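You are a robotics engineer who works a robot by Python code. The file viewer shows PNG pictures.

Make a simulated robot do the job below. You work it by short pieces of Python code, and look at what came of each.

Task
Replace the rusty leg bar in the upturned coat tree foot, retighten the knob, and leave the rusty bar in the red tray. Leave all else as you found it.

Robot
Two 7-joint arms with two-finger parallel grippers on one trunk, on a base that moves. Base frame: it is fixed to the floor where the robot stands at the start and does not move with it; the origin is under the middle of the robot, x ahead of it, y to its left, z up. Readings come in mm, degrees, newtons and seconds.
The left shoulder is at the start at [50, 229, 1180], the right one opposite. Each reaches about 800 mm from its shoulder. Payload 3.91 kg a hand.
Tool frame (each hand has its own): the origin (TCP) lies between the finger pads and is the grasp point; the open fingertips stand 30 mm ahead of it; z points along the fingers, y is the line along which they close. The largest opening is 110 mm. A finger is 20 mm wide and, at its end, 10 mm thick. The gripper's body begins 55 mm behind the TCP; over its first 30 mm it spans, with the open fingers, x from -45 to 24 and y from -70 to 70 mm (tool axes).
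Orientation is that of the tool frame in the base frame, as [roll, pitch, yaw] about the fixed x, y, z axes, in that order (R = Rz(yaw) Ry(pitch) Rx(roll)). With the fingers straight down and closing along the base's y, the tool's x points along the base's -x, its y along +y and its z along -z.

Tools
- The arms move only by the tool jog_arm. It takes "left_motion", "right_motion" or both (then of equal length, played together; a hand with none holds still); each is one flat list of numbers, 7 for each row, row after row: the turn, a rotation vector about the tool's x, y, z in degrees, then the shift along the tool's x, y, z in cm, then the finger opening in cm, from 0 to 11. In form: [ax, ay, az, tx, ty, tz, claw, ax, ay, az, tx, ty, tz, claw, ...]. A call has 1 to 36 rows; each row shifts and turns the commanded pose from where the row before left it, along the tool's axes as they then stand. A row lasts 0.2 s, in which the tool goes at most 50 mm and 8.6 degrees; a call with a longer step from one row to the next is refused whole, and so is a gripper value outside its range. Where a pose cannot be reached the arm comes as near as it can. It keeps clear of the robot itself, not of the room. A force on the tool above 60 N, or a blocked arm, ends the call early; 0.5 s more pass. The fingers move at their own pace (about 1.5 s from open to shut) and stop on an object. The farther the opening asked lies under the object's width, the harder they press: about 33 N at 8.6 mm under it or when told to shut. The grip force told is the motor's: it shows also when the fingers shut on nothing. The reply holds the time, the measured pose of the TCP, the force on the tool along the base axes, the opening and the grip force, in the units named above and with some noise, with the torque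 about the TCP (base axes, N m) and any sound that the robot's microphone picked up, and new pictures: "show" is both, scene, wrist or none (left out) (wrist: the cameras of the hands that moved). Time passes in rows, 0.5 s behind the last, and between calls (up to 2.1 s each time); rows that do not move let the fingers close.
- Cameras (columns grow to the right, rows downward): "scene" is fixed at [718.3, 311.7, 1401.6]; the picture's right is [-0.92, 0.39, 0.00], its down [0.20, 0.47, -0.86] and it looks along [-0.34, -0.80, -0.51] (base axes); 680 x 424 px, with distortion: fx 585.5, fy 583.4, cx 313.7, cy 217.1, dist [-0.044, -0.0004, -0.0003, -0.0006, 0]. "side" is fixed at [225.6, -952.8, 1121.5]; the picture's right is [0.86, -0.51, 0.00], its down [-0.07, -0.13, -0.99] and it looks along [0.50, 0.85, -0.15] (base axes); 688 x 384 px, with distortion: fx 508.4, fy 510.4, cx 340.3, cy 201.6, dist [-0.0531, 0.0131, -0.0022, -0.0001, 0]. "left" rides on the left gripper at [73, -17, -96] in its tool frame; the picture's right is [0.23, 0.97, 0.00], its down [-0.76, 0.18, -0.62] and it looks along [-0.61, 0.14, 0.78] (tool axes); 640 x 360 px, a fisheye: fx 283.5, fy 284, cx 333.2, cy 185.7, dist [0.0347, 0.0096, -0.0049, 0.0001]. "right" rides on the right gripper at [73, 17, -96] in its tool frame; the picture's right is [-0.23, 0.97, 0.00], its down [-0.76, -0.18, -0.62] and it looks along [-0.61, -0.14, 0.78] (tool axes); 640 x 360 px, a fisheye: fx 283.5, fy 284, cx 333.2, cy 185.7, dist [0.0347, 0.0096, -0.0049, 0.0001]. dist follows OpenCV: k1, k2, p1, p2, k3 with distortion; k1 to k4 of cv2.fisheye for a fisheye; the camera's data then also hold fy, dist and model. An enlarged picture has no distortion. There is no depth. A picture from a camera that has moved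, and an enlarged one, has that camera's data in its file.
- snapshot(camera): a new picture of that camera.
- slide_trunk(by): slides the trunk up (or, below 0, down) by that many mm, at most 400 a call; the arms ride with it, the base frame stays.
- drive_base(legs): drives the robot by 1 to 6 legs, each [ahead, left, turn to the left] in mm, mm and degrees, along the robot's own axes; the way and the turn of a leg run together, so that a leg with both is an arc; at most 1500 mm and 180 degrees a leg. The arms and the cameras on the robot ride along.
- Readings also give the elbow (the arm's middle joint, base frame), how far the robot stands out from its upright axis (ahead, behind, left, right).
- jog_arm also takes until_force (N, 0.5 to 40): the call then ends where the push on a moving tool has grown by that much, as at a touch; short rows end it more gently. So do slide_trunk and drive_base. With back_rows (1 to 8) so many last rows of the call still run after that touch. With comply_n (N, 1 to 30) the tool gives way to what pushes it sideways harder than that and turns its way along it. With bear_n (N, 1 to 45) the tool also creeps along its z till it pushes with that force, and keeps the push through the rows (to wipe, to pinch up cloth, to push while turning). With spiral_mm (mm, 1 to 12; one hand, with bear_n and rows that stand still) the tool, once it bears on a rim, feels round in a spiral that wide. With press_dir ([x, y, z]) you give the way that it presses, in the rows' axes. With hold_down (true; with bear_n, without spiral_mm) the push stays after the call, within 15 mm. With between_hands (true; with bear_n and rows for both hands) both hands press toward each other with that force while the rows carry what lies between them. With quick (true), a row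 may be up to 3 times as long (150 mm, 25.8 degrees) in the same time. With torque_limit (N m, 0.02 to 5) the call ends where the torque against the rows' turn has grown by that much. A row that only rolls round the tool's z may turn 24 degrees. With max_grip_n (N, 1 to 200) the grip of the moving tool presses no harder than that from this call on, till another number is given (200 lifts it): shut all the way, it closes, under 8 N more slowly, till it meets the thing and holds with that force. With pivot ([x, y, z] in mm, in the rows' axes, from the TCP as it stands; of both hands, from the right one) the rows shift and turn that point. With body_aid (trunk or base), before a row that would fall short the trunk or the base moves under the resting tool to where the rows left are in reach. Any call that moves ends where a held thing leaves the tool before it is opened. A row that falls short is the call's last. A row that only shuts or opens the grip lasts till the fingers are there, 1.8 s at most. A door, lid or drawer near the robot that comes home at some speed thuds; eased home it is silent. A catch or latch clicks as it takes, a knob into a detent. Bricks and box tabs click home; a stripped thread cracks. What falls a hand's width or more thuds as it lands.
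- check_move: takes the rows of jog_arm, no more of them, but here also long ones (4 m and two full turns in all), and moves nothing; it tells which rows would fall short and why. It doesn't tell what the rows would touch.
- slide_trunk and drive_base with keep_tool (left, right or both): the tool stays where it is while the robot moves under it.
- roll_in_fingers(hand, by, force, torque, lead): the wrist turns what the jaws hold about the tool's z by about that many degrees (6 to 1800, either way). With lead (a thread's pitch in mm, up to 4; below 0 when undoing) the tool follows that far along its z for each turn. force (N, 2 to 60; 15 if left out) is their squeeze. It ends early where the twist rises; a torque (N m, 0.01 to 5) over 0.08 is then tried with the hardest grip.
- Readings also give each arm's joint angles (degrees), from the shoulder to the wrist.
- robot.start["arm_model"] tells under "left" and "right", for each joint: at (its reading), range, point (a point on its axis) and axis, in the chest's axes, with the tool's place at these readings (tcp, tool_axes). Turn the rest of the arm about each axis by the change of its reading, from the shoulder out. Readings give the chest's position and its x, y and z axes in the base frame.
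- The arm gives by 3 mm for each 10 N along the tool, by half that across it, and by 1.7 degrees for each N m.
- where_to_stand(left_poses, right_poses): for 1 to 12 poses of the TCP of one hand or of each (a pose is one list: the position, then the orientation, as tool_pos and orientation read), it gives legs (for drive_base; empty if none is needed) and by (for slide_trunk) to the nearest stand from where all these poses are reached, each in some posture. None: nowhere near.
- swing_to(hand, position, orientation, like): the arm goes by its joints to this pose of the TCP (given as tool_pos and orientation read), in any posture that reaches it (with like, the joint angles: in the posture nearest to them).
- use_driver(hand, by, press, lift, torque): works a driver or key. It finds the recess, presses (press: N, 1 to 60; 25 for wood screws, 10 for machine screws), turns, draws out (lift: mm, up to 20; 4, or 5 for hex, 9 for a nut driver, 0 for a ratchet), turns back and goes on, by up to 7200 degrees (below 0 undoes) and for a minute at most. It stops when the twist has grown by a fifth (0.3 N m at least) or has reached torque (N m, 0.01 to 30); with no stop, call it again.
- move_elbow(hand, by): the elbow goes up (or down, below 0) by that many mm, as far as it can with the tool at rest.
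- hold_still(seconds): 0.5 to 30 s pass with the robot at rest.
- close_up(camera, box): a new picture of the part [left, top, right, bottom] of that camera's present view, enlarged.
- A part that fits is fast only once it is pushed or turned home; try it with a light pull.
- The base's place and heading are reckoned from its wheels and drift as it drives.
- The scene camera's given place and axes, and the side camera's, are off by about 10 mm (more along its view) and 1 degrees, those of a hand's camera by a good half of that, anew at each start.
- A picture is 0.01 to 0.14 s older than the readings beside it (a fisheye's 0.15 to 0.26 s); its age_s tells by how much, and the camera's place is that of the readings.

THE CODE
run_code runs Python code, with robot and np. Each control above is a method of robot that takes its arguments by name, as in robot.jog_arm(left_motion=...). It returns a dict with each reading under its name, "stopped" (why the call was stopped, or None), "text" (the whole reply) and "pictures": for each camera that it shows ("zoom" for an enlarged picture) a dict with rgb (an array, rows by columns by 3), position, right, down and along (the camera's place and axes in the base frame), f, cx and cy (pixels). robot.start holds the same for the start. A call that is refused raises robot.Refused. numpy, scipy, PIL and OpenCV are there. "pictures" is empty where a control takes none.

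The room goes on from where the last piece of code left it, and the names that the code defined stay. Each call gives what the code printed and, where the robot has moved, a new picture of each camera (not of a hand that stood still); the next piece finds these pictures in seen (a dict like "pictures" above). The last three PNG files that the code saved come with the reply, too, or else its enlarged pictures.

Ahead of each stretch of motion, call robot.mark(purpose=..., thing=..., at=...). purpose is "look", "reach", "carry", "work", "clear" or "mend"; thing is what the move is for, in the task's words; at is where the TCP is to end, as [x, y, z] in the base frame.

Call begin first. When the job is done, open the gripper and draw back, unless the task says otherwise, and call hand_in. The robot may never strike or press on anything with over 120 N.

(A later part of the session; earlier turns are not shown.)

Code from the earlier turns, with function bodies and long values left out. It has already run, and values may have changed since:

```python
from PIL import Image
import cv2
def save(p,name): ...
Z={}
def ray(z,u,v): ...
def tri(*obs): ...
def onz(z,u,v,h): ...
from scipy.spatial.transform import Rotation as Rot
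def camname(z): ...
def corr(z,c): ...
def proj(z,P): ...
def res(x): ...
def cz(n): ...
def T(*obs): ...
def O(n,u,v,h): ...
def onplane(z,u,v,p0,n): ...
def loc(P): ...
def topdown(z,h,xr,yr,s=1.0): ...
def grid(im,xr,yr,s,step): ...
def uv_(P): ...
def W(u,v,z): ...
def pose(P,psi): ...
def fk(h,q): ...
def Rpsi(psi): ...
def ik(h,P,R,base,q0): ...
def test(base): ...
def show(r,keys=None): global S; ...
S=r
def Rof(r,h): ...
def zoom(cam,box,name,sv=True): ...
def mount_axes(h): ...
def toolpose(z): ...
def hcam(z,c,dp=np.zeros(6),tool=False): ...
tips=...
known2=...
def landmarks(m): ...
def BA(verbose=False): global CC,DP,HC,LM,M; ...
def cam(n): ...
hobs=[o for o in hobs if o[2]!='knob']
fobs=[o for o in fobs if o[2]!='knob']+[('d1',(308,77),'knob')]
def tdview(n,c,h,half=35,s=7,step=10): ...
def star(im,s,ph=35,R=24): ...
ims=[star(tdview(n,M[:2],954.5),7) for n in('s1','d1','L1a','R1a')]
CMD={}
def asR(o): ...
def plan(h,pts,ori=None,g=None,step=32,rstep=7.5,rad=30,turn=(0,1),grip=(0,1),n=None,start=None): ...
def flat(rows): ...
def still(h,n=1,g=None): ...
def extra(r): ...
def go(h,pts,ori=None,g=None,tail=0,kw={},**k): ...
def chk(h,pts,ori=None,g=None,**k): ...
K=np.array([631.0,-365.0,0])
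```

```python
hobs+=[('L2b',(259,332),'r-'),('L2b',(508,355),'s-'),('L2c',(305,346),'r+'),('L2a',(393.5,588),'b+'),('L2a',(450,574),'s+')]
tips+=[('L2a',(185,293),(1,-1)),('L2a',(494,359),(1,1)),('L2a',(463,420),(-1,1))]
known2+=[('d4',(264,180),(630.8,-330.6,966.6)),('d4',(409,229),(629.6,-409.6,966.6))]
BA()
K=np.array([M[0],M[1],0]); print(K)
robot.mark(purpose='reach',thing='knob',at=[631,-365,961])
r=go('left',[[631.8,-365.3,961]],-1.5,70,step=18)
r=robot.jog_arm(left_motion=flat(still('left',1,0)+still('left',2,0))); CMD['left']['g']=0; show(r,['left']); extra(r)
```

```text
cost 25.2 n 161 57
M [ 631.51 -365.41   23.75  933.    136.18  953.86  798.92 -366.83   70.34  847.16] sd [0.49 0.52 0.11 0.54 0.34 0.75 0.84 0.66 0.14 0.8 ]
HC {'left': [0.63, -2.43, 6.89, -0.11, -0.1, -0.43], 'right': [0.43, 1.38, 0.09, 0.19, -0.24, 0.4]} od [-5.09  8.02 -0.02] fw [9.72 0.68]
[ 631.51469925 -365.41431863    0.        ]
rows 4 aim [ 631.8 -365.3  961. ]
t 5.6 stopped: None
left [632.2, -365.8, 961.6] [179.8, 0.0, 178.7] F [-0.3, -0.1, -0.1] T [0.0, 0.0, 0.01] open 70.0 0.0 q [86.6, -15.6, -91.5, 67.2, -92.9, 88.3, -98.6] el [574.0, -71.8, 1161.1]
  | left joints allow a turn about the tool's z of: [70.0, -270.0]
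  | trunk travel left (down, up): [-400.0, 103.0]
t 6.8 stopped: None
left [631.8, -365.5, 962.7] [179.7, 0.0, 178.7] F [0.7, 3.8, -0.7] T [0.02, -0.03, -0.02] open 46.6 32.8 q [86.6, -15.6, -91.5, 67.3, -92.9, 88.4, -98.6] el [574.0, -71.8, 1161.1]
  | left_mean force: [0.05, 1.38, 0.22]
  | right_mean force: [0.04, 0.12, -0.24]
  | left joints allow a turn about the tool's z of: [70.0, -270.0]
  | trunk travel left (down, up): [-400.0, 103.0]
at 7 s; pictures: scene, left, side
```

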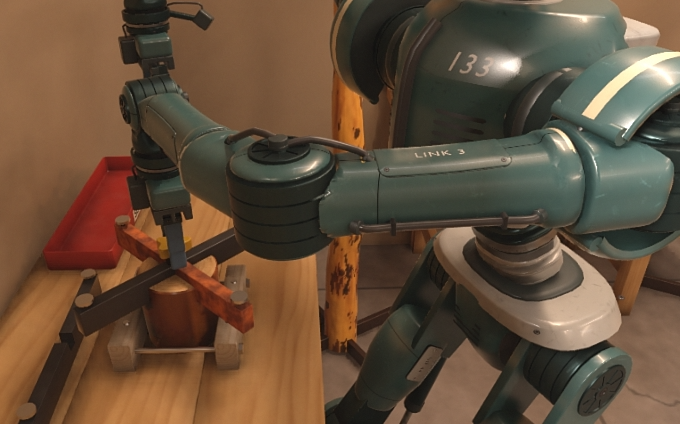

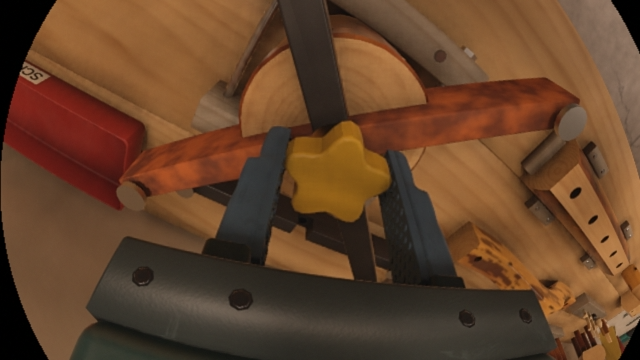

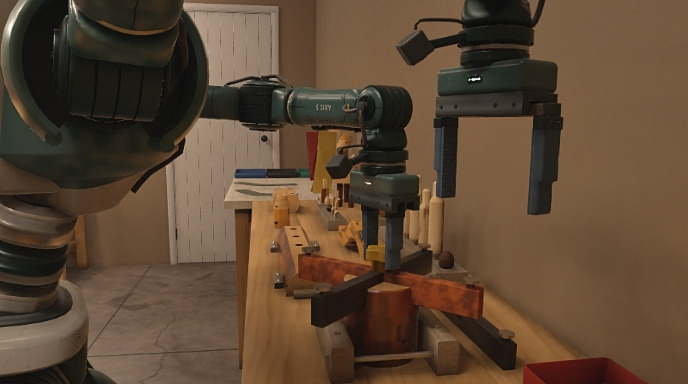

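```python
def roll(h,degs,pitch=0,g=None,tail=0,pre=[],**kw):
    # degs: per-row turn, + = counter-clockwise from above (undoing); the hand rises by pitch per turn
    c=CMD[h]; g=c['g'] if g is None else g
    rows=list(pre)+[[0,0,-d,0,0,-d/360*pitch/10,g/10] for d in degs]+[[0]*6+[g/10]]*tail
    r=robot.jog_arm(**{h+'_motion':flat(rows)},**kw); t=sum(degs)
    CMD[h]={'p':c['p']-c['R'][:,2]*t/360*pitch,'R':c['R']@Rot.from_euler('z',-t,degrees=True).as_matrix(),'g':g}
    show(r,[h]); extra(r); return r
zoom('side',[345,215,425,280],'k0',False)
robot.mark(purpose='work',thing='knob (undo it)',at=[632,-365,962])
r=roll('left',[1.5,1.5],1.25)
r=roll('left',[4,6,8,8,7],1.25)
zoom('side',[345,215,425,280],'k1',False)
Image.fromarray(np.vstack([Z['k0']['rgb'],Z['k1']['rgb']])).save('k.png')
```

```text
k0 2988.5 80.5 -78.8 [ 225.6 -952.8 1121.5] [ 0.5024  0.852  -0.147 ] False
t 7.5 stopped: None
left [631.8, -365.5, 962.7] [179.8, 0.1, -178.7] F [0.5, 2.8, -0.4] T [0.01, -0.01, -0.05] open 46.6 32.5 q [86.6, -15.5, -91.5, 67.3, -92.9, 88.4, -95.9] el [574.0, -71.8, 1161.1]
  | left joints allow a turn about the tool's z of: [70.0, -270.0]
  | trunk travel left (down, up): [-400.0, 103.0]
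t 8.8 stopped: None
left [631.7, -365.8, 962.8] [179.8, 0.1, -145.6] F [0.1, -0.2, -0.3] T [-0.07, -0.09, -0.04] open 46.6 32.1 q [86.5, -15.6, -91.3, 67.1, -93.0, 88.6, -63.0] el [573.4, -70.9, 1159.4]
  | left joints allow a turn about the tool's z of: [100.0, -230.0]
  | trunk travel left (down, up): [-400.0, 103.0]
k1 2988.5 80.5 -78.8 [ 225.6 -952.8 1121.5] [ 0.5024  0.852  -0.147 ] False
at 9 s; pictures: scene, left, side, k.png
```

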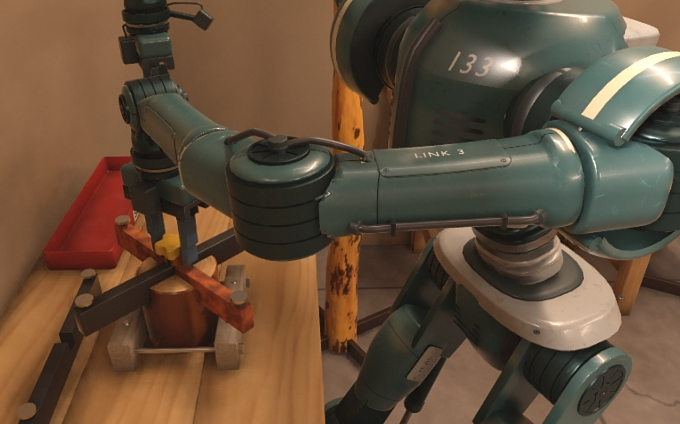

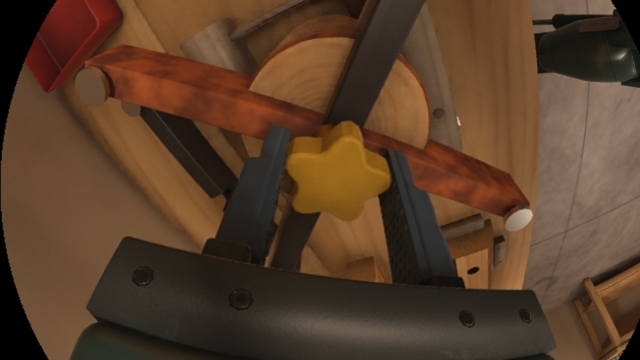

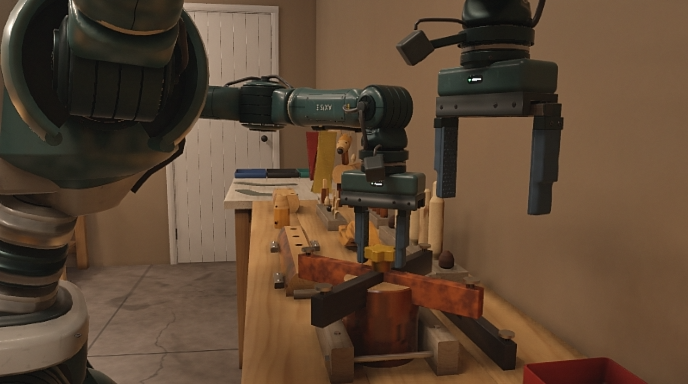

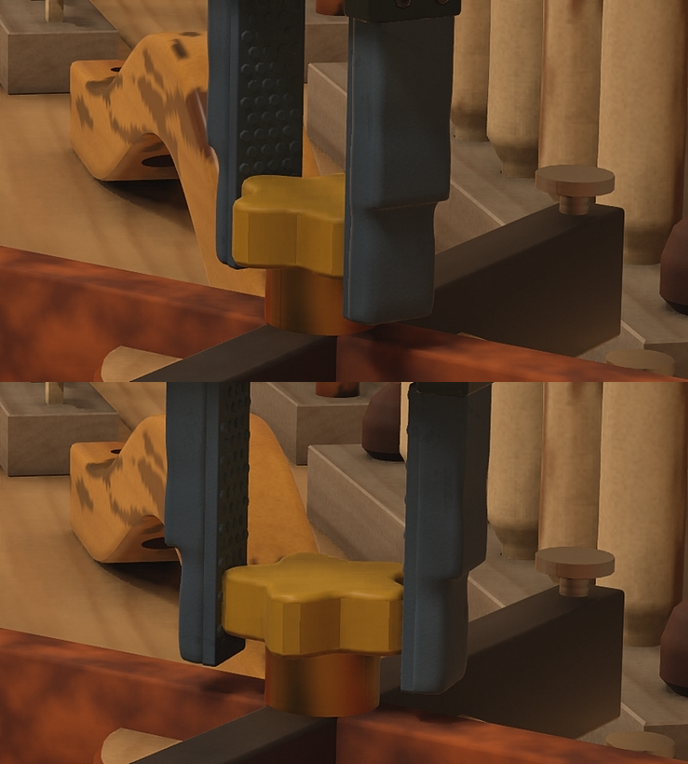

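```python
r=roll('left',[12]+[24]*8+[12],2.5,tail=2)
zoom('side',[345,215,425,280],'k2',False)
Image.fromarray(np.vstack([Z['k1']['rgb'],Z['k2']['rgb']])).save('k.png'); print(CMD['left']['p'])
```

```text
t 11.2 stopped: None
left [631.8, -366.0, 961.1] [179.8, 0.1, 70.6] F [1.1, 3.5, -2.0] T [-0.04, 0.05, -0.03] open 46.6 32.9 q [82.6, -15.3, -86.7, 67.6, -98.8, 92.0, 153.1] el [574.3, -68.8, 1143.1]
  | left_mean force: [1.44, 2.42, -2.37]
  | right_mean force: [0.18, -0.08, 0.05]
  | left joints allow a turn about the tool's z of: [320.0, -20.0]
  | trunk travel left (down, up): [-400.0, 103.0]
k2 2988.5 80.5 -78.8 [ 225.6 -952.8 1121.5] [ 0.5024  0.852  -0.147 ] False
[ 631.8   -365.3    962.625]
at 11 s; pictures: scene, left, side, k.png
```

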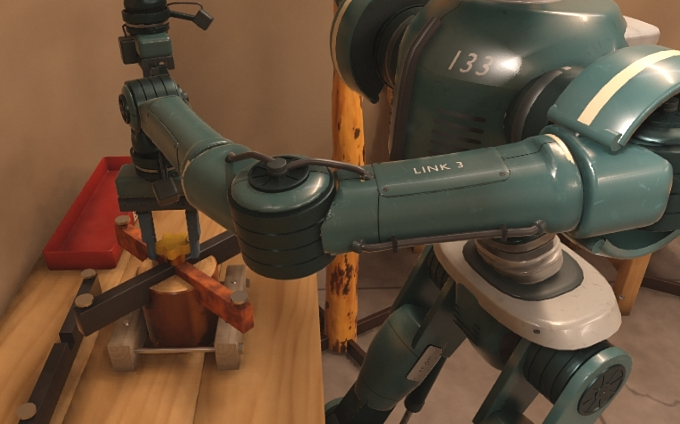

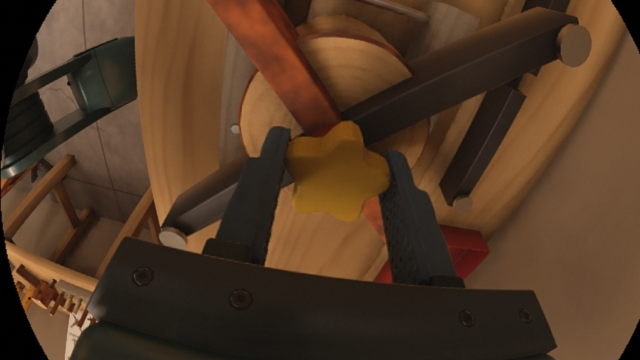

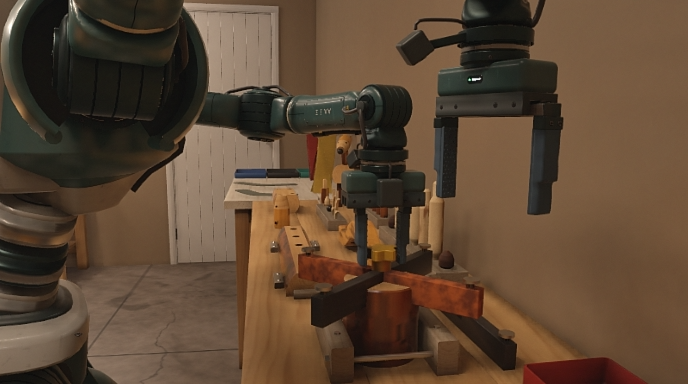

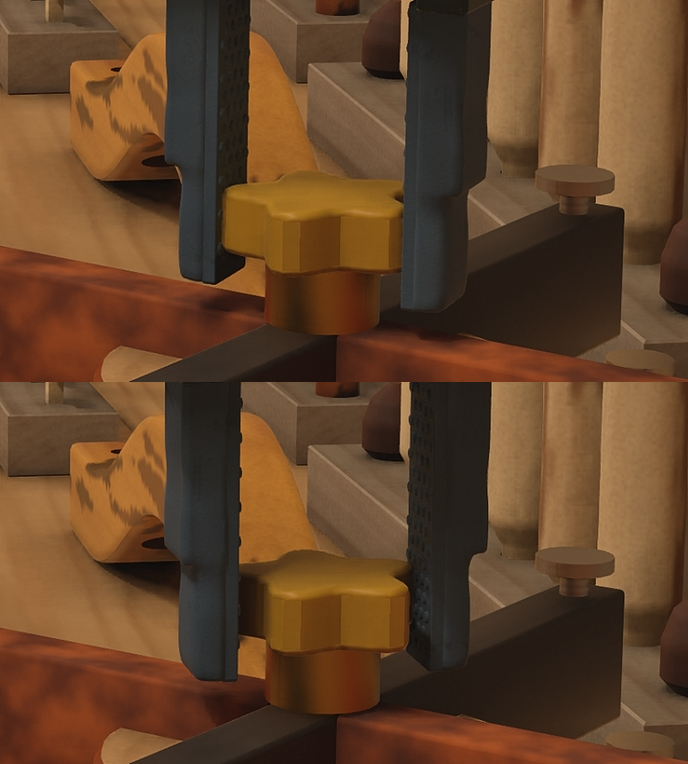

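```python
turned=252; bias=0.75
def stroke_undo(A=288,pull=1.1):
    global turned,bias
    degs=[12]+[24]*(A//24-1)+[12]; c=CMD['left']
    rows=[[0]*6+[5.7]]+[[0,0,d,0,0,d/A*bias/10,5.7] for d in degs]+[[0]*7]+[[0,0,-d,0,0,-d*(1.25/360+pull/A)/10,0] for d in degs]+[[0]*7]*2
    r=robot.jog_arm(left_motion=flat(rows)); c['p']=c['p']+[0,0,-bias+pull+A*1.25/360]; bias=pull; turned+=A
    show(r,['left']); print('turned',turned,'mean',r.get('left_mean force'),'cmd',c['p']); 
    if 'sound' in r['text']: extra(r)
    return r
r=stroke_undo()
zoom('side',[345,215,425,280],'k3',False)
Image.fromarray(np.vstack([Z['k2']['rgb'],Z['k3']['rgb']])).save('k.png')
```

```text
t 18.4 stopped: None
left [631.7, -366.4, 963.2] [-180.0, 0.2, 70.7] F [-0.3, 0.1, -3.5] T [0.13, -0.07, 0.06] open 46.6 33.0 q [82.6, -15.5, -86.3, 67.3, -98.6, 92.3, 152.8] el [570.7, -71.1, 1143.0]
turned 540 mean [0.33, 0.32, -2.69] cmd [ 631.8   -365.3    963.975]
k3 2988.5 80.5 -78.8 [ 225.6 -952.8 1121.5] [ 0.5024  0.852  -0.147 ] False
at 18 s; pictures: scene, side, k.png
```

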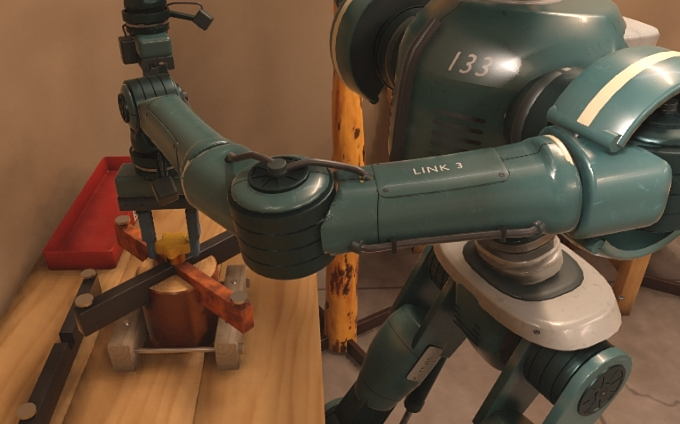

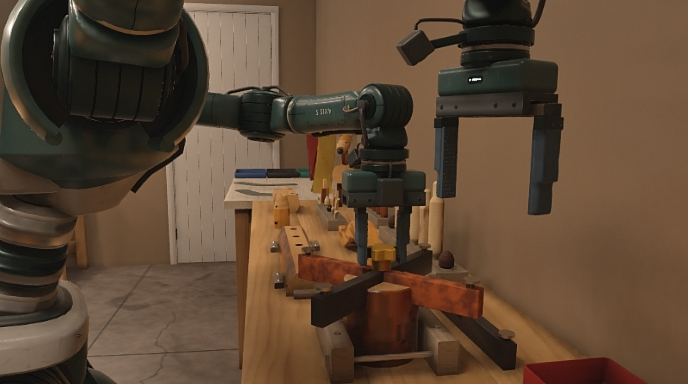

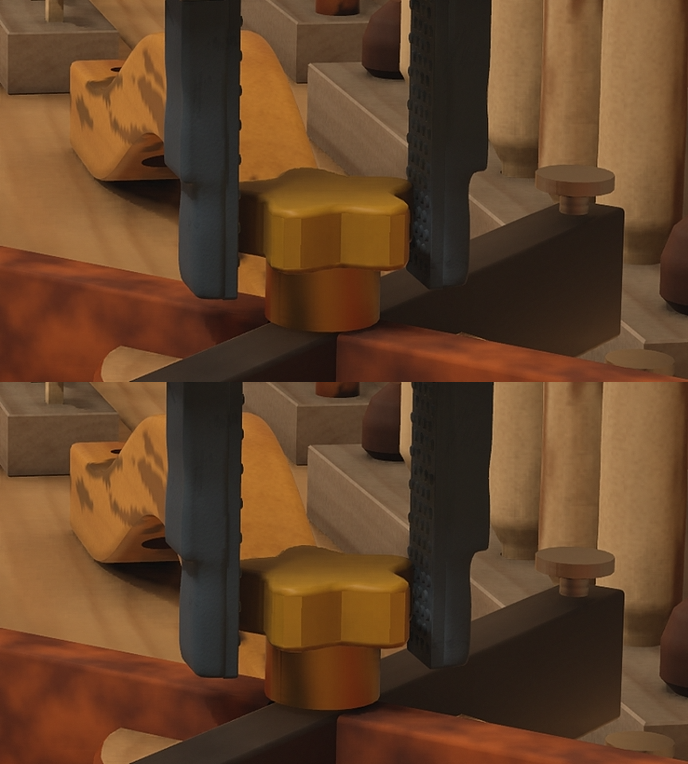

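```python
ims=[Z['k3']['rgb']]
for i in range(4):
    r=stroke_undo(pull=1.3)
    ims.append(zoom('side',[345,215,425,280],'k%d'%turned,False)['rgb'])
    if r['stopped'] or r['left_mean force'][2]>-2.0: break
Image.fromarray(np.hstack([im[:,150:500] for im in ims])).save('k.png')
```

```text
t 25.6 stopped: None
left [632.6, -365.6, 963.9] [179.7, 0.1, 70.5] F [1.8, 0.8, -1.9] T [-0.01, -0.07, 0.0] open 46.6 33.0 q [82.9, -15.3, -86.3, 67.8, -98.7, 92.4, 153.1] el [570.9, -69.0, 1144.9]
turned 828 mean [0.05, 0.02, -1.84] cmd [ 631.8   -365.3    965.175]
k828 2988.5 80.5 -78.8 [ 225.6 -952.8 1121.5] [ 0.5024  0.852  -0.147 ] False
at 26 s; pictures: scene, side, k.png
```

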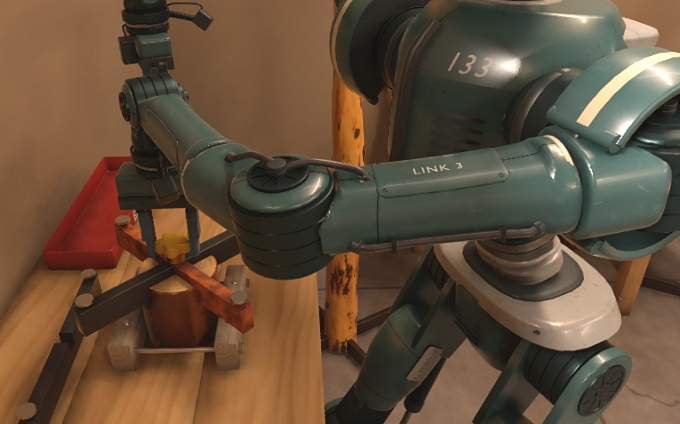

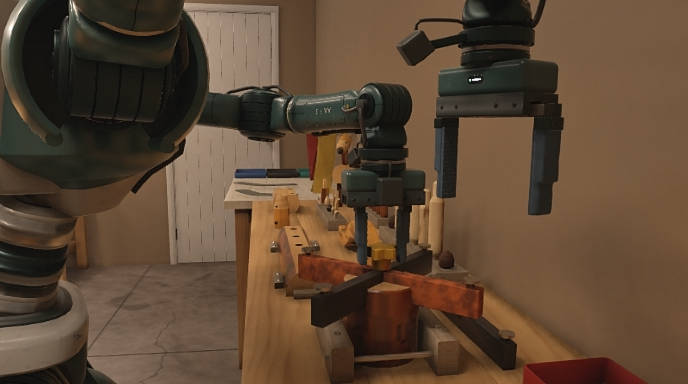

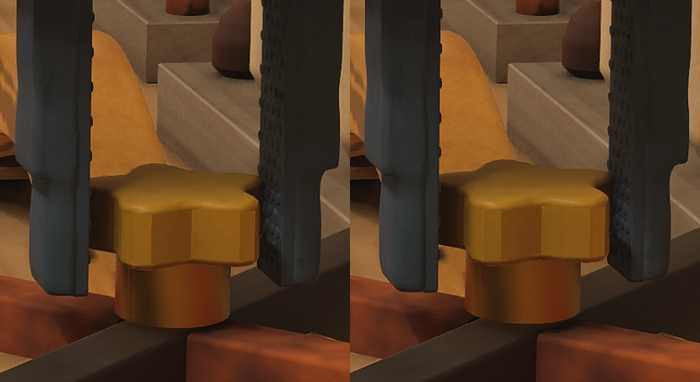

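```python
def rise(n,ref='k3'):
    a=Z[ref]['rgb'][200:280,275:375].astype(np.float32); b=Z[n]['rgb'][100:330,255:395].astype(np.float32)
    m=cv2.matchTemplate(b,a,cv2.TM_CCOEFF_NORMED); y,x=np.unravel_index(m.argmax(),m.shape)
    dy=0.5*(m[y-1,x]-m[y+1,x])/(m[y-1,x]-2*m[y,x]+m[y+1,x])
    return round(float((100-y-dy)/3.9),2),x-20,round(float(m.max()),2)
print([rise(n) for n in('k1','k2','k3','k828')])
def more(N):
    last=rise('k%d'%turned)[0]; ims=[Z['k%d'%turned]['rgb']]
    for i in range(N):
        b0=bias; r=stroke_undo(pull=1.8)
        ims.append(zoom('side',[345,215,425,280],'k%d'%turned,False)['rgb']); now=rise('k%d'%turned); print('rise',now)
        if r['stopped'] or r['left_mean force'][2]>-1.5 or now[0]-last>1.6 or now[0]-last<0.4: break
        last=now[0]
    Image.fromarray(np.hstack([im[:,190:460] for im in ims])).save('k.png')
more(4)
```

```text
[(-1.86, np.int64(-1), 0.96), (-1.08, np.int64(0), 0.98), (-0.0, np.int64(0), 1.0), (1.02, np.int64(0), 0.99)]
t 32.6 stopped: None
left [631.8, -365.6, 965.2] [-179.9, 0.1, 70.6] F [1.2, 3.1, -1.3] T [-0.02, -0.06, -0.01] open 46.6 32.8 q [83.8, -15.4, -87.2, 67.3, -97.1, 91.8, 153.0] el [572.4, -72.1, 1148.5]
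turned 1116 mean [0.11, 2.96, -1.77] cmd [ 631.8   -365.3    966.675]
k1116 2988.5 80.5 -78.8 [ 225.6 -952.8 1121.5] [ 0.5024  0.852  -0.147 ] False
rise (2.05, np.int64(1), 0.99)
t 39.8 stopped: None
left [631.1, -365.8, 966.9] [-180.0, -0.1, 70.6] F [-0.8, 0.2, -4.9] T [-0.05, 0.0, -0.01] open 46.6 32.7 q [83.1, -15.6, -86.4, 67.3, -98.2, 92.5, 152.8] el [570.9, -72.1, 1145.7]
turned 1404 mean [-0.71, 0.32, -4.42] cmd [ 631.8   -365.3    967.675]
k1404 2988.5 80.5 -78.8 [ 225.6 -952.8 1121.5] [ 0.5024  0.852  -0.147 ] False
rise (3.15, np.int64(1), 0.99)
t 47.4 stopped: None
left [632.1, -366.5, 968.5] [179.9, -0.1, 70.6] F [1.4, -0.3, -0.9] T [-0.01, -0.04, 0.0] open 46.6 32.6 q [84.0, -15.5, -87.1, 67.6, -97.3, 92.1, 153.2] el [572.9, -67.7, 1150.3]
turned 1692 mean [1.24, 0.49, -0.05] cmd [ 631.8   -365.3    968.675]
k1692 2988.5 80.5 -78.8 [ 225.6 -952.8 1121.5] [ 0.5024  0.852  -0.147 ] False
rise (4.91, np.int64(0), 0.99)
at 47 s; pictures: scene, left, side, k.png
```

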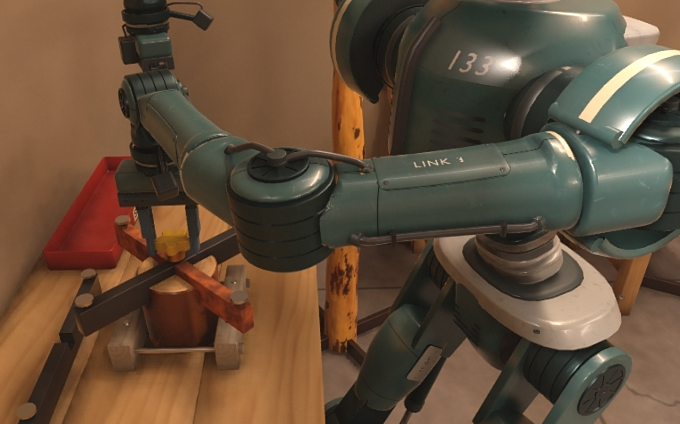

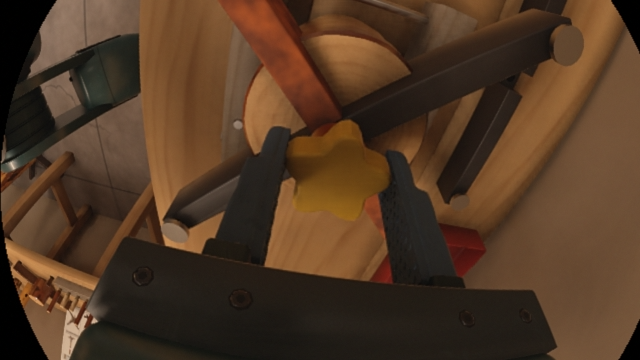

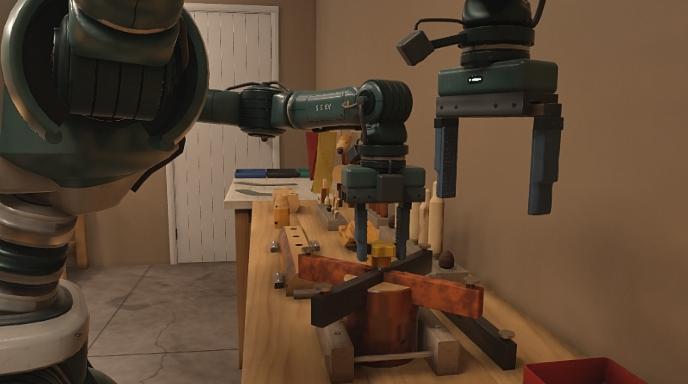

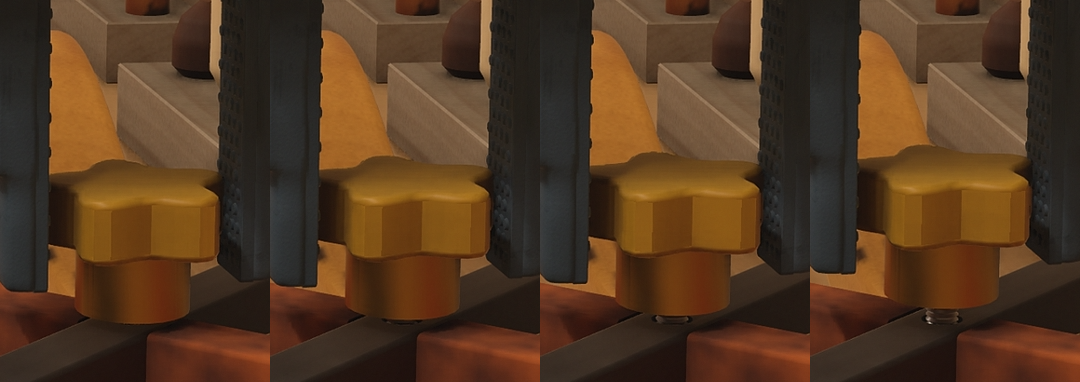

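```python
KFREE={'p':CMD['left']['p'].copy(),'R':CMD['left']['R'].copy(),'q':S['left_joint angles']}
zoom('left',[200,40,460,250],'Lfree',False)
robot.mark(purpose='carry',thing='knob',at=[632,-365,990])
rows=[[0,0,0,0,0,-d/10,0] for d in (1,1,1.5,2,3,4,4,3)]
r=robot.jog_arm(left_motion=flat(rows),until_force=6); show(r,['left']); extra(r)
if not r['stopped']: CMD['left']['p']=CMD['left']['p']+[0,0,19.5]
zoom('side',[345,215,425,280],'kup')
```

```text
Lfree 598.4 328.9 425.7 [ 639.7 -292.6 1065.4] [-0.0656 -0.6181 -0.7833] False
t 49.4 stopped: None
left [631.7, -365.1, 990.0] [-179.9, -0.1, 70.4] F [0.3, -0.1, -1.8] T [0.01, 0.02, -0.03] open 46.6 33.0 q [86.0, -15.6, -85.4, 67.7, -95.8, 93.9, 153.2] el [574.8, -72.5, 1161.1]
  | left joints allow a turn about the tool's z of: [320.0, -20.0]
  | trunk travel left (down, up): [-401.0, 102.0]
kup 2988.5 80.5 -78.8 [ 225.6 -952.8 1121.5] [ 0.5024  0.852  -0.147 ] False
at 49 s; pictures: scene, left, side, kup.png
```

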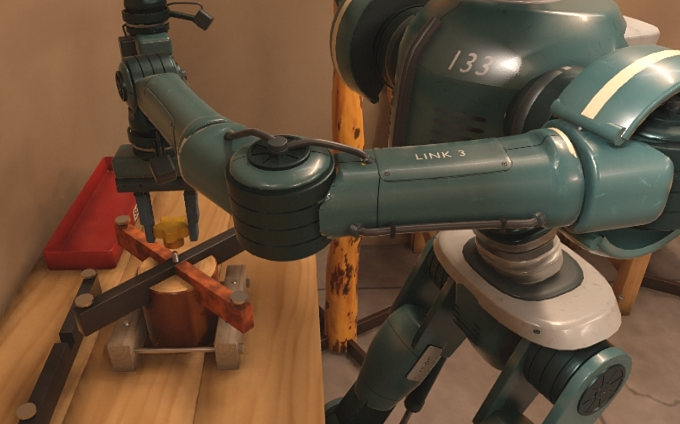

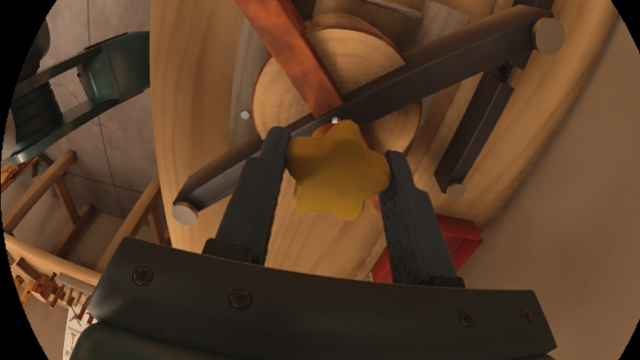

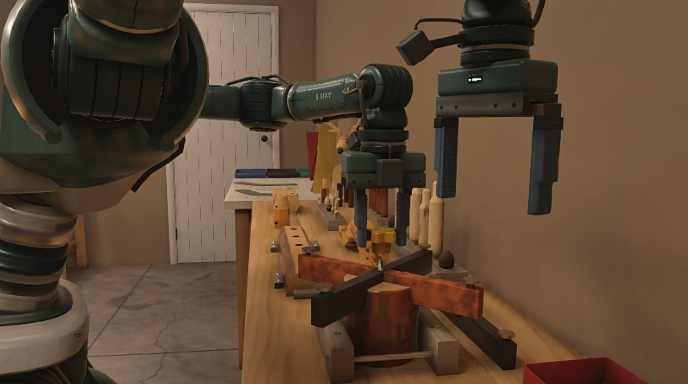

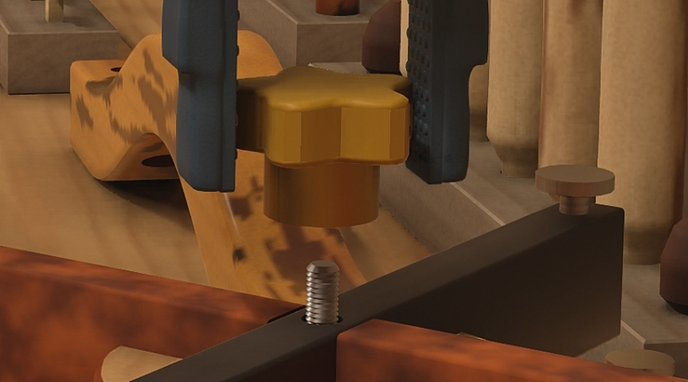

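```python
zoom('scene',[120,215,235,290],'s_stud0')
robot.mark(purpose='carry',thing='knob (hold it aside)',at=[520,-110,1040])
p=CMD['left']['p']
r=go('left',[p+[0,0,35],[520,-110,1040]],step=38)
ub=np.array([np.cos(np.radians(M[2])),np.sin(np.radians(M[2])),0]); ur=np.array([-ub[1],ub[0],0])
chk('right',[K+ub*22+[0,0,1030],K+ub*22+[0,0,941]],M[2],45)
base=(S['chest position'][0],S['chest position'][1],0.1,S['chest position'][2])
q0=np.array(S['right_joint angles'])
q1,e,el=ik('right',K+ub*22+[0,0,1025],Rpsi(M[2]),base,np.array([85,38,-78,108,88,-98,43.])); print(np.round(q1),e,el)
for t in np.linspace(0,1,9):
    p,R,pts=fk('right',q0+(q1-q0)*t); o=np.array(S['chest position']); print(np.round(p+o),np.round(R[:,2],2),np.round(pts[3]+o))
zoom('side',[345,215,425,280],'d_stud')
zoom('scene',[120,215,235,290],'s_stud')
```

```text
s_stud0 3274.2 1104.5 11.9 [ 718.3  311.7 1401.6] [-0.3356 -0.7951 -0.5051] False
rows 11 aim [ 520. -110. 1040.]
t 52.1 stopped: None
left [517.9, -110.0, 1039.5] [-179.9, -0.1, 70.4] F [0.8, -0.6, -1.2] T [-0.02, -0.01, 0.01] open 46.6 32.9 q [92.6, 33.7, -81.2, 132.9, -81.5, 96.2, 170.0] el [548.3, 186.7, 1196.3]
  | left joints allow a turn about the tool's z of: [340.0, 0.0]
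  | trunk travel left (down, up): [-401.0, 102.0]
13 every row is in reach
[  85.   43.  -78.  111.   90. -100.   44.] 0.00016289193835579278 [ 522.45135199 -623.36696534 1164.91870272]
[ 592. -599. 1083.] [ 0.  0. -1.] [ 315. -685. 1354.]
[ 577. -621. 1065.] [ 0.02  0.1  -1.  ] [ 287. -713. 1306.]
[ 572. -619. 1038.] [ 0.02  0.2  -0.98] [ 278. -731. 1252.]
[ 579. -595. 1011.] [ 0.    0.29 -0.96] [ 291. -739. 1199.]
[ 594. -554.  993.] [-0.03  0.35 -0.94] [ 324. -735. 1155.]
[ 613. -503.  986.] [-0.08  0.35 -0.93] [ 370. -721. 1127.]
[ 629. -449.  991.] [-0.1   0.29 -0.95] [ 424. -697. 1119.]
[ 642. -399. 1005.] [-0.08  0.17 -0.98] [ 477. -664. 1132.]
[ 651. -357. 1025.] [-0. -0. -1.] [ 522. -624. 1165.]
d_stud 2988.5 80.5 -78.8 [ 225.6 -952.8 1121.5] [ 0.5024  0.852  -0.147 ] False
s_stud 3274.2 1104.5 11.9 [ 718.3  311.7 1401.6] [-0.3356 -0.7951 -0.5051] False
at 52 s; pictures: scene, left, side, s_stud0.png, d_stud.png, s_stud.png
```

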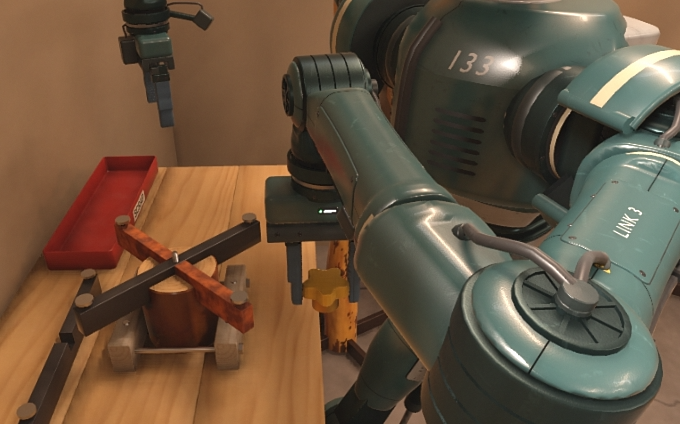

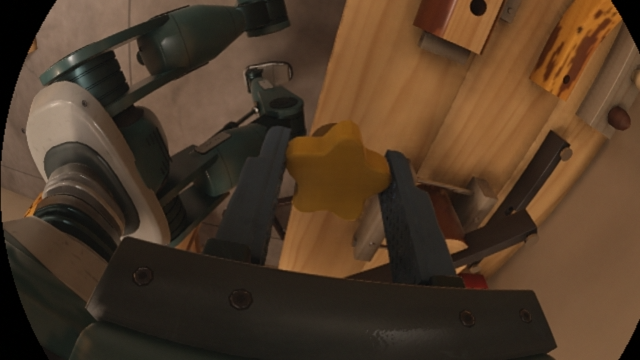

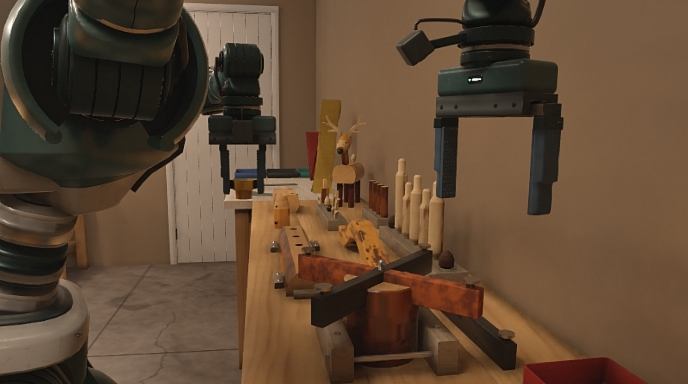

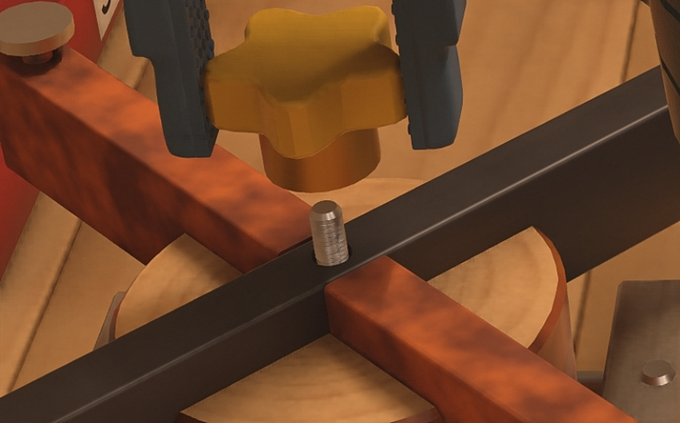

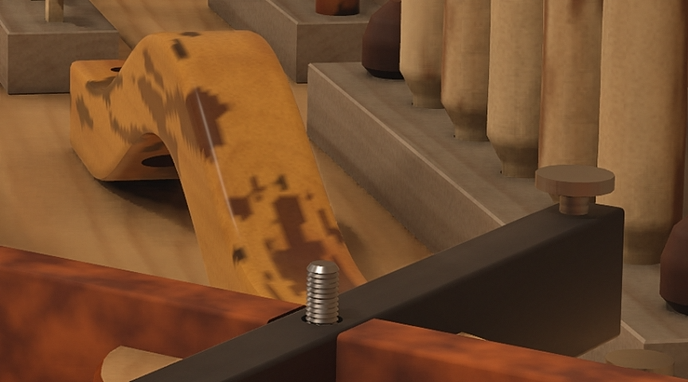

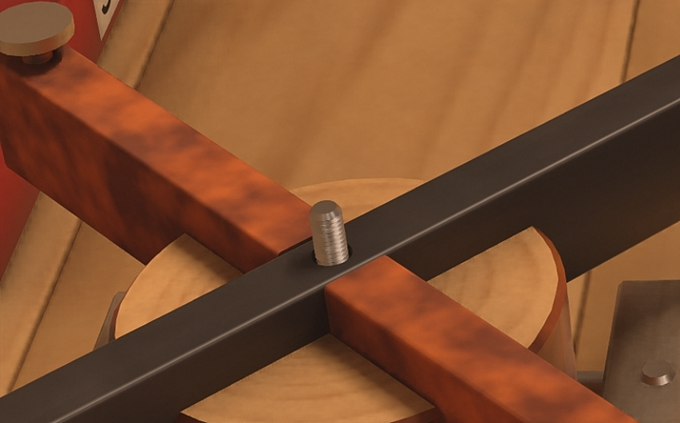

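```python
C0=K.copy()
print('stud top',T(('s_stud',326,206),('d_stud',322,264)))
for h in (838,): print(h,[uv_(O('s3',*p,h)).tolist() for p in [(123,316),(322,311),(444,45),(296,48)]])
print('tray corner',T(('s3',322,311),('d3',444,331)))
print('wall',[uv_(O('s2',*p,800)).tolist() for p in [(0,298)]],[uv_(O('d3',*p,800)).tolist() for p in [(320,75),(655,308)]])
def longrows(h,seq,start=None):
    c=start or CMD[h]; p,R=c['p'],c['R']; rows=[]
    for P,o in seq:
        R1=asR(o); rows.append(list(np.degrees(Rot.from_matrix(R.T@R1).as_rotvec()))+list(R.T@(np.array(P)-p)/10)+[4.5]); p,R=np.array(P),R1
    return rows
us=np.array([np.cos(np.radians(M[8])),np.sin(np.radians(M[8])),0]); SP=np.array([M[6],M[7],0]); zz=lambda z:np.array([0,0,z])
seq=[(K+ub*22+zz(1020),23.75),(K+ub*22+zz(941),23.75),(K+ub*22+zz(1020),23.75),(W(-20,-300,1020),40),(W(-20,-300,855),40),(W(-20,-300,1000),40),(K+ur*21+zz(1000),113.75),(K+ur*21+zz(941),113.75),(K+ur*21+zz(1020),113.75),(W(190,-315,1000),69),(W(190,-315,858),69),(W(190,-315,950),69),(SP+us*21+zz(950),70),(SP+us*21+zz(855),70),(SP+us*21+zz(1010),70),(K+ur*21+zz(1010),113.75),(K+ur*21+zz(941),113.75)]
print(robot.check_move(right_motion=flat(longrows('right',seq)))['text'])
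```

```text
stud top (array([ 631. , -366.1,  936.7]), [0.1, 0.1])
838 [[260.6, -153.1, 838.0], [142.1, -153.8, 838.0], [143.0, -533.2, 838.0], [260.6, -532.4, 838.0]]
tray corner (array([ 710.1, -562.1,  837.8]), [1.4, 1.4])
wall [[292.9, 88.0, 800.0]] [[290.8, 245.8, 800.0], [290.3, -78.7, 800.0]]
right hand would fall short: row 13, 14, 15, 16 (row 13: joint 1, 2 at its end (1 is at the shoulder); short by 120.0 mm and 0.0 degrees; another posture of the arm reaches the last pose; with body_aid the robot looks for a place from which the rows are in reach)
at 52 s; pictures: scene, side
```

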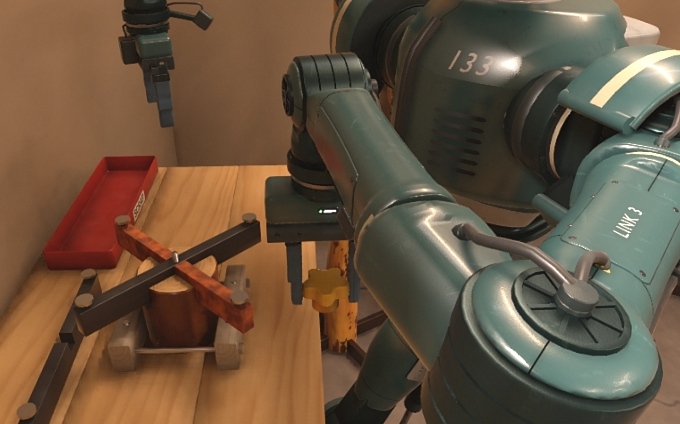

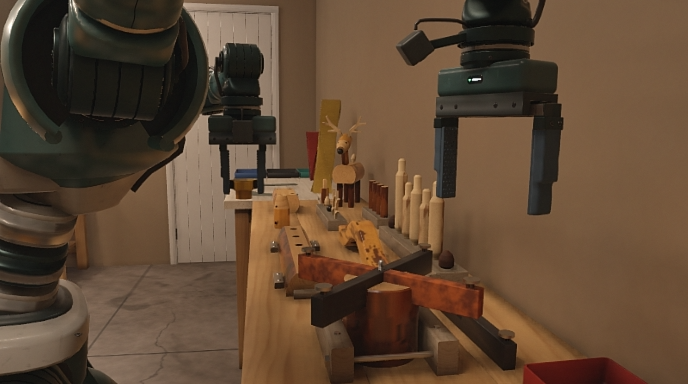

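```python
Gb=K+ub*23+zz(941)
P=K+ub*23+zz(1060)
q1,e,el=ik('right',P,Rpsi(M[2]),base,np.array([92,40,-80,108,88,-98,43.])); print(np.round(q1),e,el)
for t in np.linspace(0,1,9):
    p,R,pts=fk('right',q0+(q1-q0)*t); o=np.array(S['chest position']); print(np.round(p+o),min((p+o+R@[0,s*65,30])[2] for s in(1,-1)).round())
robot.mark(purpose='reach',thing='black leg bar lying over the rusty one',at=[float(x) for x in Gb])
r=robot.swing_to(hand='right',position=[float(x) for x in P],orientation=pose(P,M[2])[3:],like=[float(x) for x in q1]); show(r); extra(r)
CMD['right']={'p':P.copy(),'R':Rpsi(M[2]),'g':110.}
zoom('right',[200,20,460,250],'R2a')
```

```text
[  92.   42.  -79.  110.   95. -101.   44.] 0.00017460233109998423 [ 524.15016521 -621.69312168 1191.8075943 ]
[ 592. -599. 1083.] 1053.0
[ 578. -620. 1068.] 1031.0
[ 574. -617. 1045.] 1001.0
[ 582. -591. 1023.] 973.0
[ 599. -549. 1009.] 957.0
[ 618. -498. 1008.] 955.0
[ 634. -444. 1018.] 968.0
[ 645. -396. 1037.] 994.0
[ 652. -357. 1060.] 1030.0
t 56.0 stopped: None
left [518.2, -110.1, 1039.4] [-179.9, -0.1, 70.4] F [-1.0, -0.5, -1.8] T [0.01, -0.01, 0.0] open 46.6 33.1 q [92.9, 33.7, -81.4, 132.8, -81.3, 96.0, 169.9] el [549.5, 185.6, 1197.6]
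right [652.4, -355.4, 1059.8] [-179.7, 0.0, -156.3] F [0.1, 0.2, 0.6] T [0.0, 0.0, -0.01] open 110.1 0.1 q [95.5, 42.7, -83.8, 109.6, 97.0, -98.2, 44.1] el [522.0, -625.9, 1203.8]
  | trunk travel left (down, up): [-401.0, 102.0]
R2a 581.9 328.9 452.4 [ 579.2 -369.8 1155.9] [ 0.6131  0.1108 -0.7822] False
at 56 s; pictures: scene, right, side, R2a.png
```

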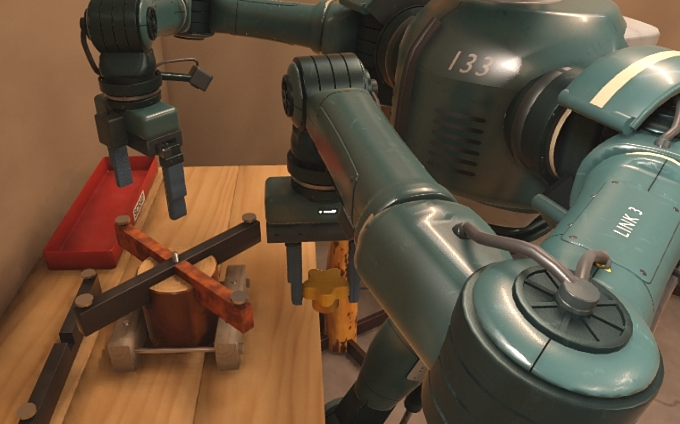

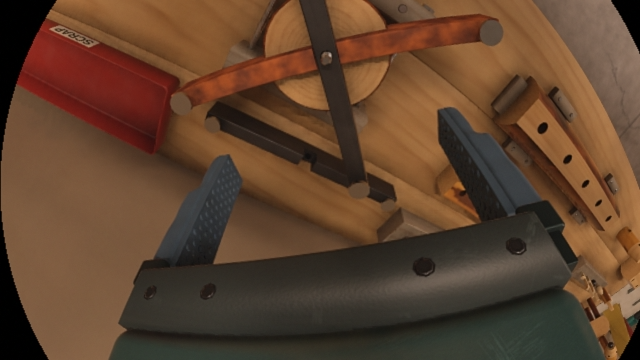

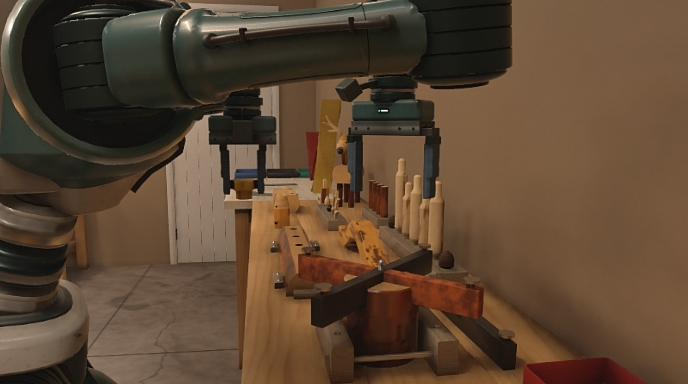

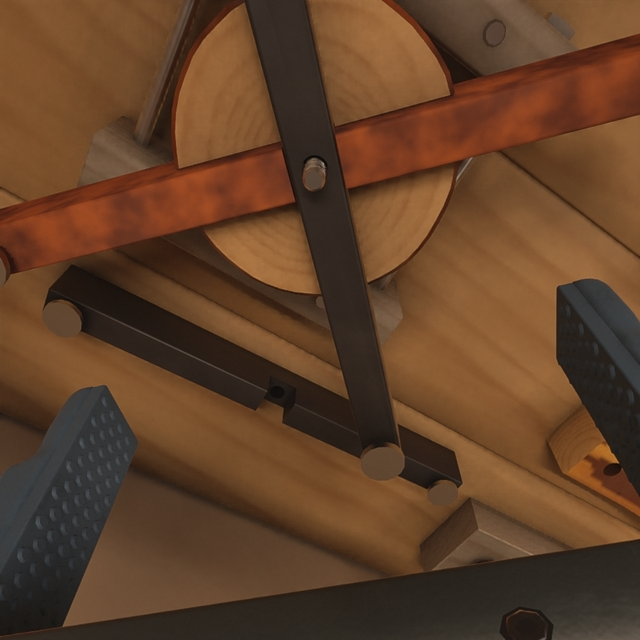

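```python
from scipy.ndimage import map_coordinates, gaussian_filter
from scipy.optimize import minimize
import io,contextlib
def snap(h):
    z=dict(robot.snapshot(camera=h)['pictures'][h]); z['cam']=h
    if h in('left','right'): z['tp']=np.array(S[h+'_tool_pos']); z['tR']=Rof(S,h); z['op']=S[h+'_opening']
    return z
def zoomat(h,P,name,half=32,full=None):
    full=full or snap(h); u,v=proj(cam(full),P); H,Wd=full['rgb'].shape[:2]
    u=np.clip(u,half,Wd-half); v=np.clip(v,half,H-half)
    with contextlib.redirect_stdout(io.StringIO()): return zoom(h,[u-half,v-half,u+half,v+half],name,False)
def fitpad(n,P,R=11.0,span=105,search=4):
    z=cam(n); img=gaussian_filter(z['rgb'].astype(float),(1,1,0)); d=np.array(P)-z['position']; a0=np.arctan2(d[1],d[0])
    an=a0+np.radians(np.linspace(-span,span,70)); e=np.stack([np.cos(an),np.sin(an),0*an],1)
    def samp(Q):
        uv=proj(z,Q); return np.stack([map_coordinates(img[...,k],[uv[:,1],uv[:,0]],order=1) for k in range(3)],1)
    def sc(x,w=0.3):
        c=np.array(P)+[x[0],x[1],0]; rr=R+(x[2] if len(x)>2 else 0)
        return -np.sqrt(np.linalg.norm(samp(c+e*(rr+w))-samp(c+e*(rr-w)),axis=1)).mean()
    g=np.arange(-search,search+.01,0.5); best=min(((sc([a,b],0.5),a,b) for a in g for b in g))
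    s=minimize(sc,[best[1],best[2]],method='Nelder-Mead',options=dict(initial_simplex=np.array([best[1:],[best[1]+.3,best[2]],[best[1],best[2]+.3]]),xatol=0.02))
    c=np.array(P)+[s.x[0],s.x[1],0]
    im=topdown(z,P[2],(c[0]-18,c[0]+18),(c[1]-18,c[1]+18),7).copy(); cv2.circle(im,(126,126),int(round(R*7)),(0,255,0),1)
    return c,tuple(proj(z,c)),im
def addpads(h,tag,ls,add=True):
    full=snap(h); ims=[]
    for l in ls:
        n=tag+l; zoomat(h,LM[l],n,full=full); c,uv,im=fitpad(n,LM[l]); print(l,np.round(c-LM[l],2)); ims.append(im)
        if add: hobs.append((n,uv,l))
    Image.fromarray(np.hstack(ims)).save('pads.png')
addpads('right','R2',['r-','r+','b+','s-','s+'])
ims=[]
for i,(n,uv,l) in enumerate(hobs):
    if n.startswith('R2') or (n,l)==('R1a','b-'): continue
    c,uv2,im=fitpad(n,onz(cam(n),*uv,LM[l][2]),search=1.5); print(n,l,np.round(np.array(uv2)-uv,1)); ims.append(im[::2,::2]); hobs[i]=(n,uv2,l)
Image.fromarray(np.hstack(ims)).save('pads2.png')
BA()
print('stud',onz(cam('R2a'),314,181,936.7))
```

```text
r- [ 1.05 -0.67  0.  ]
r+ [0.41 0.19 0.  ]
b+ [1.11 0.15 0.  ]
s- [ 1.42 -0.43  0.  ]
s+ [ 2.01 -0.21  0.  ]
L1a r- [-0.7  1.1]
L1b r+ [-0.3  1.2]
L1b b+ [-1.  -1.1]
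L1a s- [0.3 1.3]
L1b s+ [-0.6  0.1]
R1a b+ [ 0.3 -1.2]
Rf2 s- [-0.4 -0. ]
L2b r- [-0.1  2. ]
L2b s- [ 2.5 -1.2]
L2c r+ [-1.9  3.3]
L2a b+ [0.2 0.6]
L2a s+ [-0.3 -0.8]
cost 25.6 n 177 63
M [ 631.78 -365.23   23.76  933.06  136.1   953.88  799.45 -366.63   70.29  847.08] sd [0.44 0.44 0.1  0.51 0.32 0.74 0.77 0.59 0.12 0.76]
HC {'left': [0.73, -2.49, 7.23, -0.15, -0.21, -0.43], 'right': [0.12, 1.0, 0.21, 0.05, -0.17, 0.4]} od [-4.89  8.14 -0.02] fw [9.7  0.59]
stud [ 632.  -365.1  936.7]
at 56 s; pictures: pads.png, pads2.png
```

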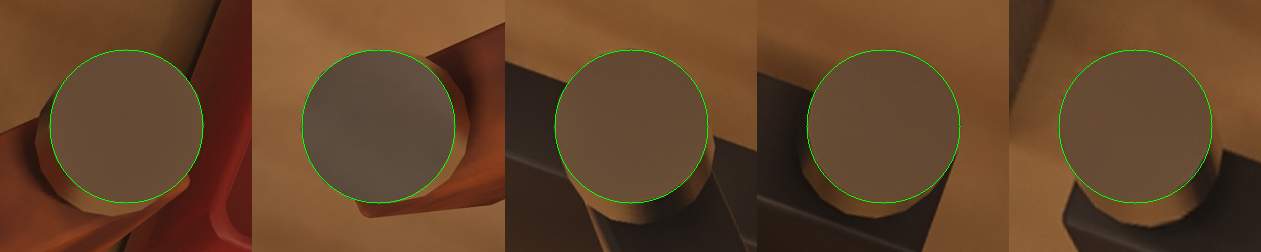

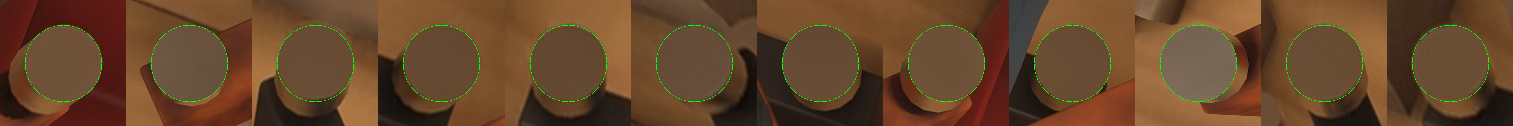

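```python
K=np.array([631.9,-365.2,0]); C0=K.copy(); AB=23.76
ub=np.array([np.cos(np.radians(AB)),np.sin(np.radians(AB)),0]); ur=np.array([-ub[1],ub[0],0])
Gb=K+ub*23+zz(941)
r=go('right',[Gb],AB,38,step=24,tail=2)
zoom('right',[220,30,440,230],'R3a')
zoom('side',[345,215,425,280],'d5')
zoom('scene',[120,215,235,290],'s5')
```

```text
rows 10 aim [ 653.  -355.9  941. ]
t 58.2 stopped: None
right [652.8, -356.6, 941.2] [-179.7, 0.0, -156.3] F [0.0, -0.1, -0.5] T [0.0, 0.01, 0.01] open 37.7 0.0 q [84.4, 43.1, -92.1, 110.4, 83.9, -86.1, 44.0] el [522.8, -624.7, 1157.1]
  | left_mean force: [0.12, 0.08, -0.84]
  | right_mean force: [-0.26, -0.26, 0.04]
  | right joints allow a turn about the tool's z of: [130.0, -210.0]
  | trunk travel left (down, up): [-401.0, 102.0]
R3a 712.7 330.0 487.8 [ 579.4 -369.4 1038. ] [ 0.6154  0.1125 -0.7802] False
d5 2988.5 80.5 -78.8 [ 225.6 -952.8 1121.5] [ 0.5024  0.852  -0.147 ] False
s5 3274.2 1104.5 11.9 [ 718.3  311.7 1401.6] [-0.3356 -0.7951 -0.5051] False
at 58 s; pictures: scene, right, side, R3a.png, d5.png, s5.png
```

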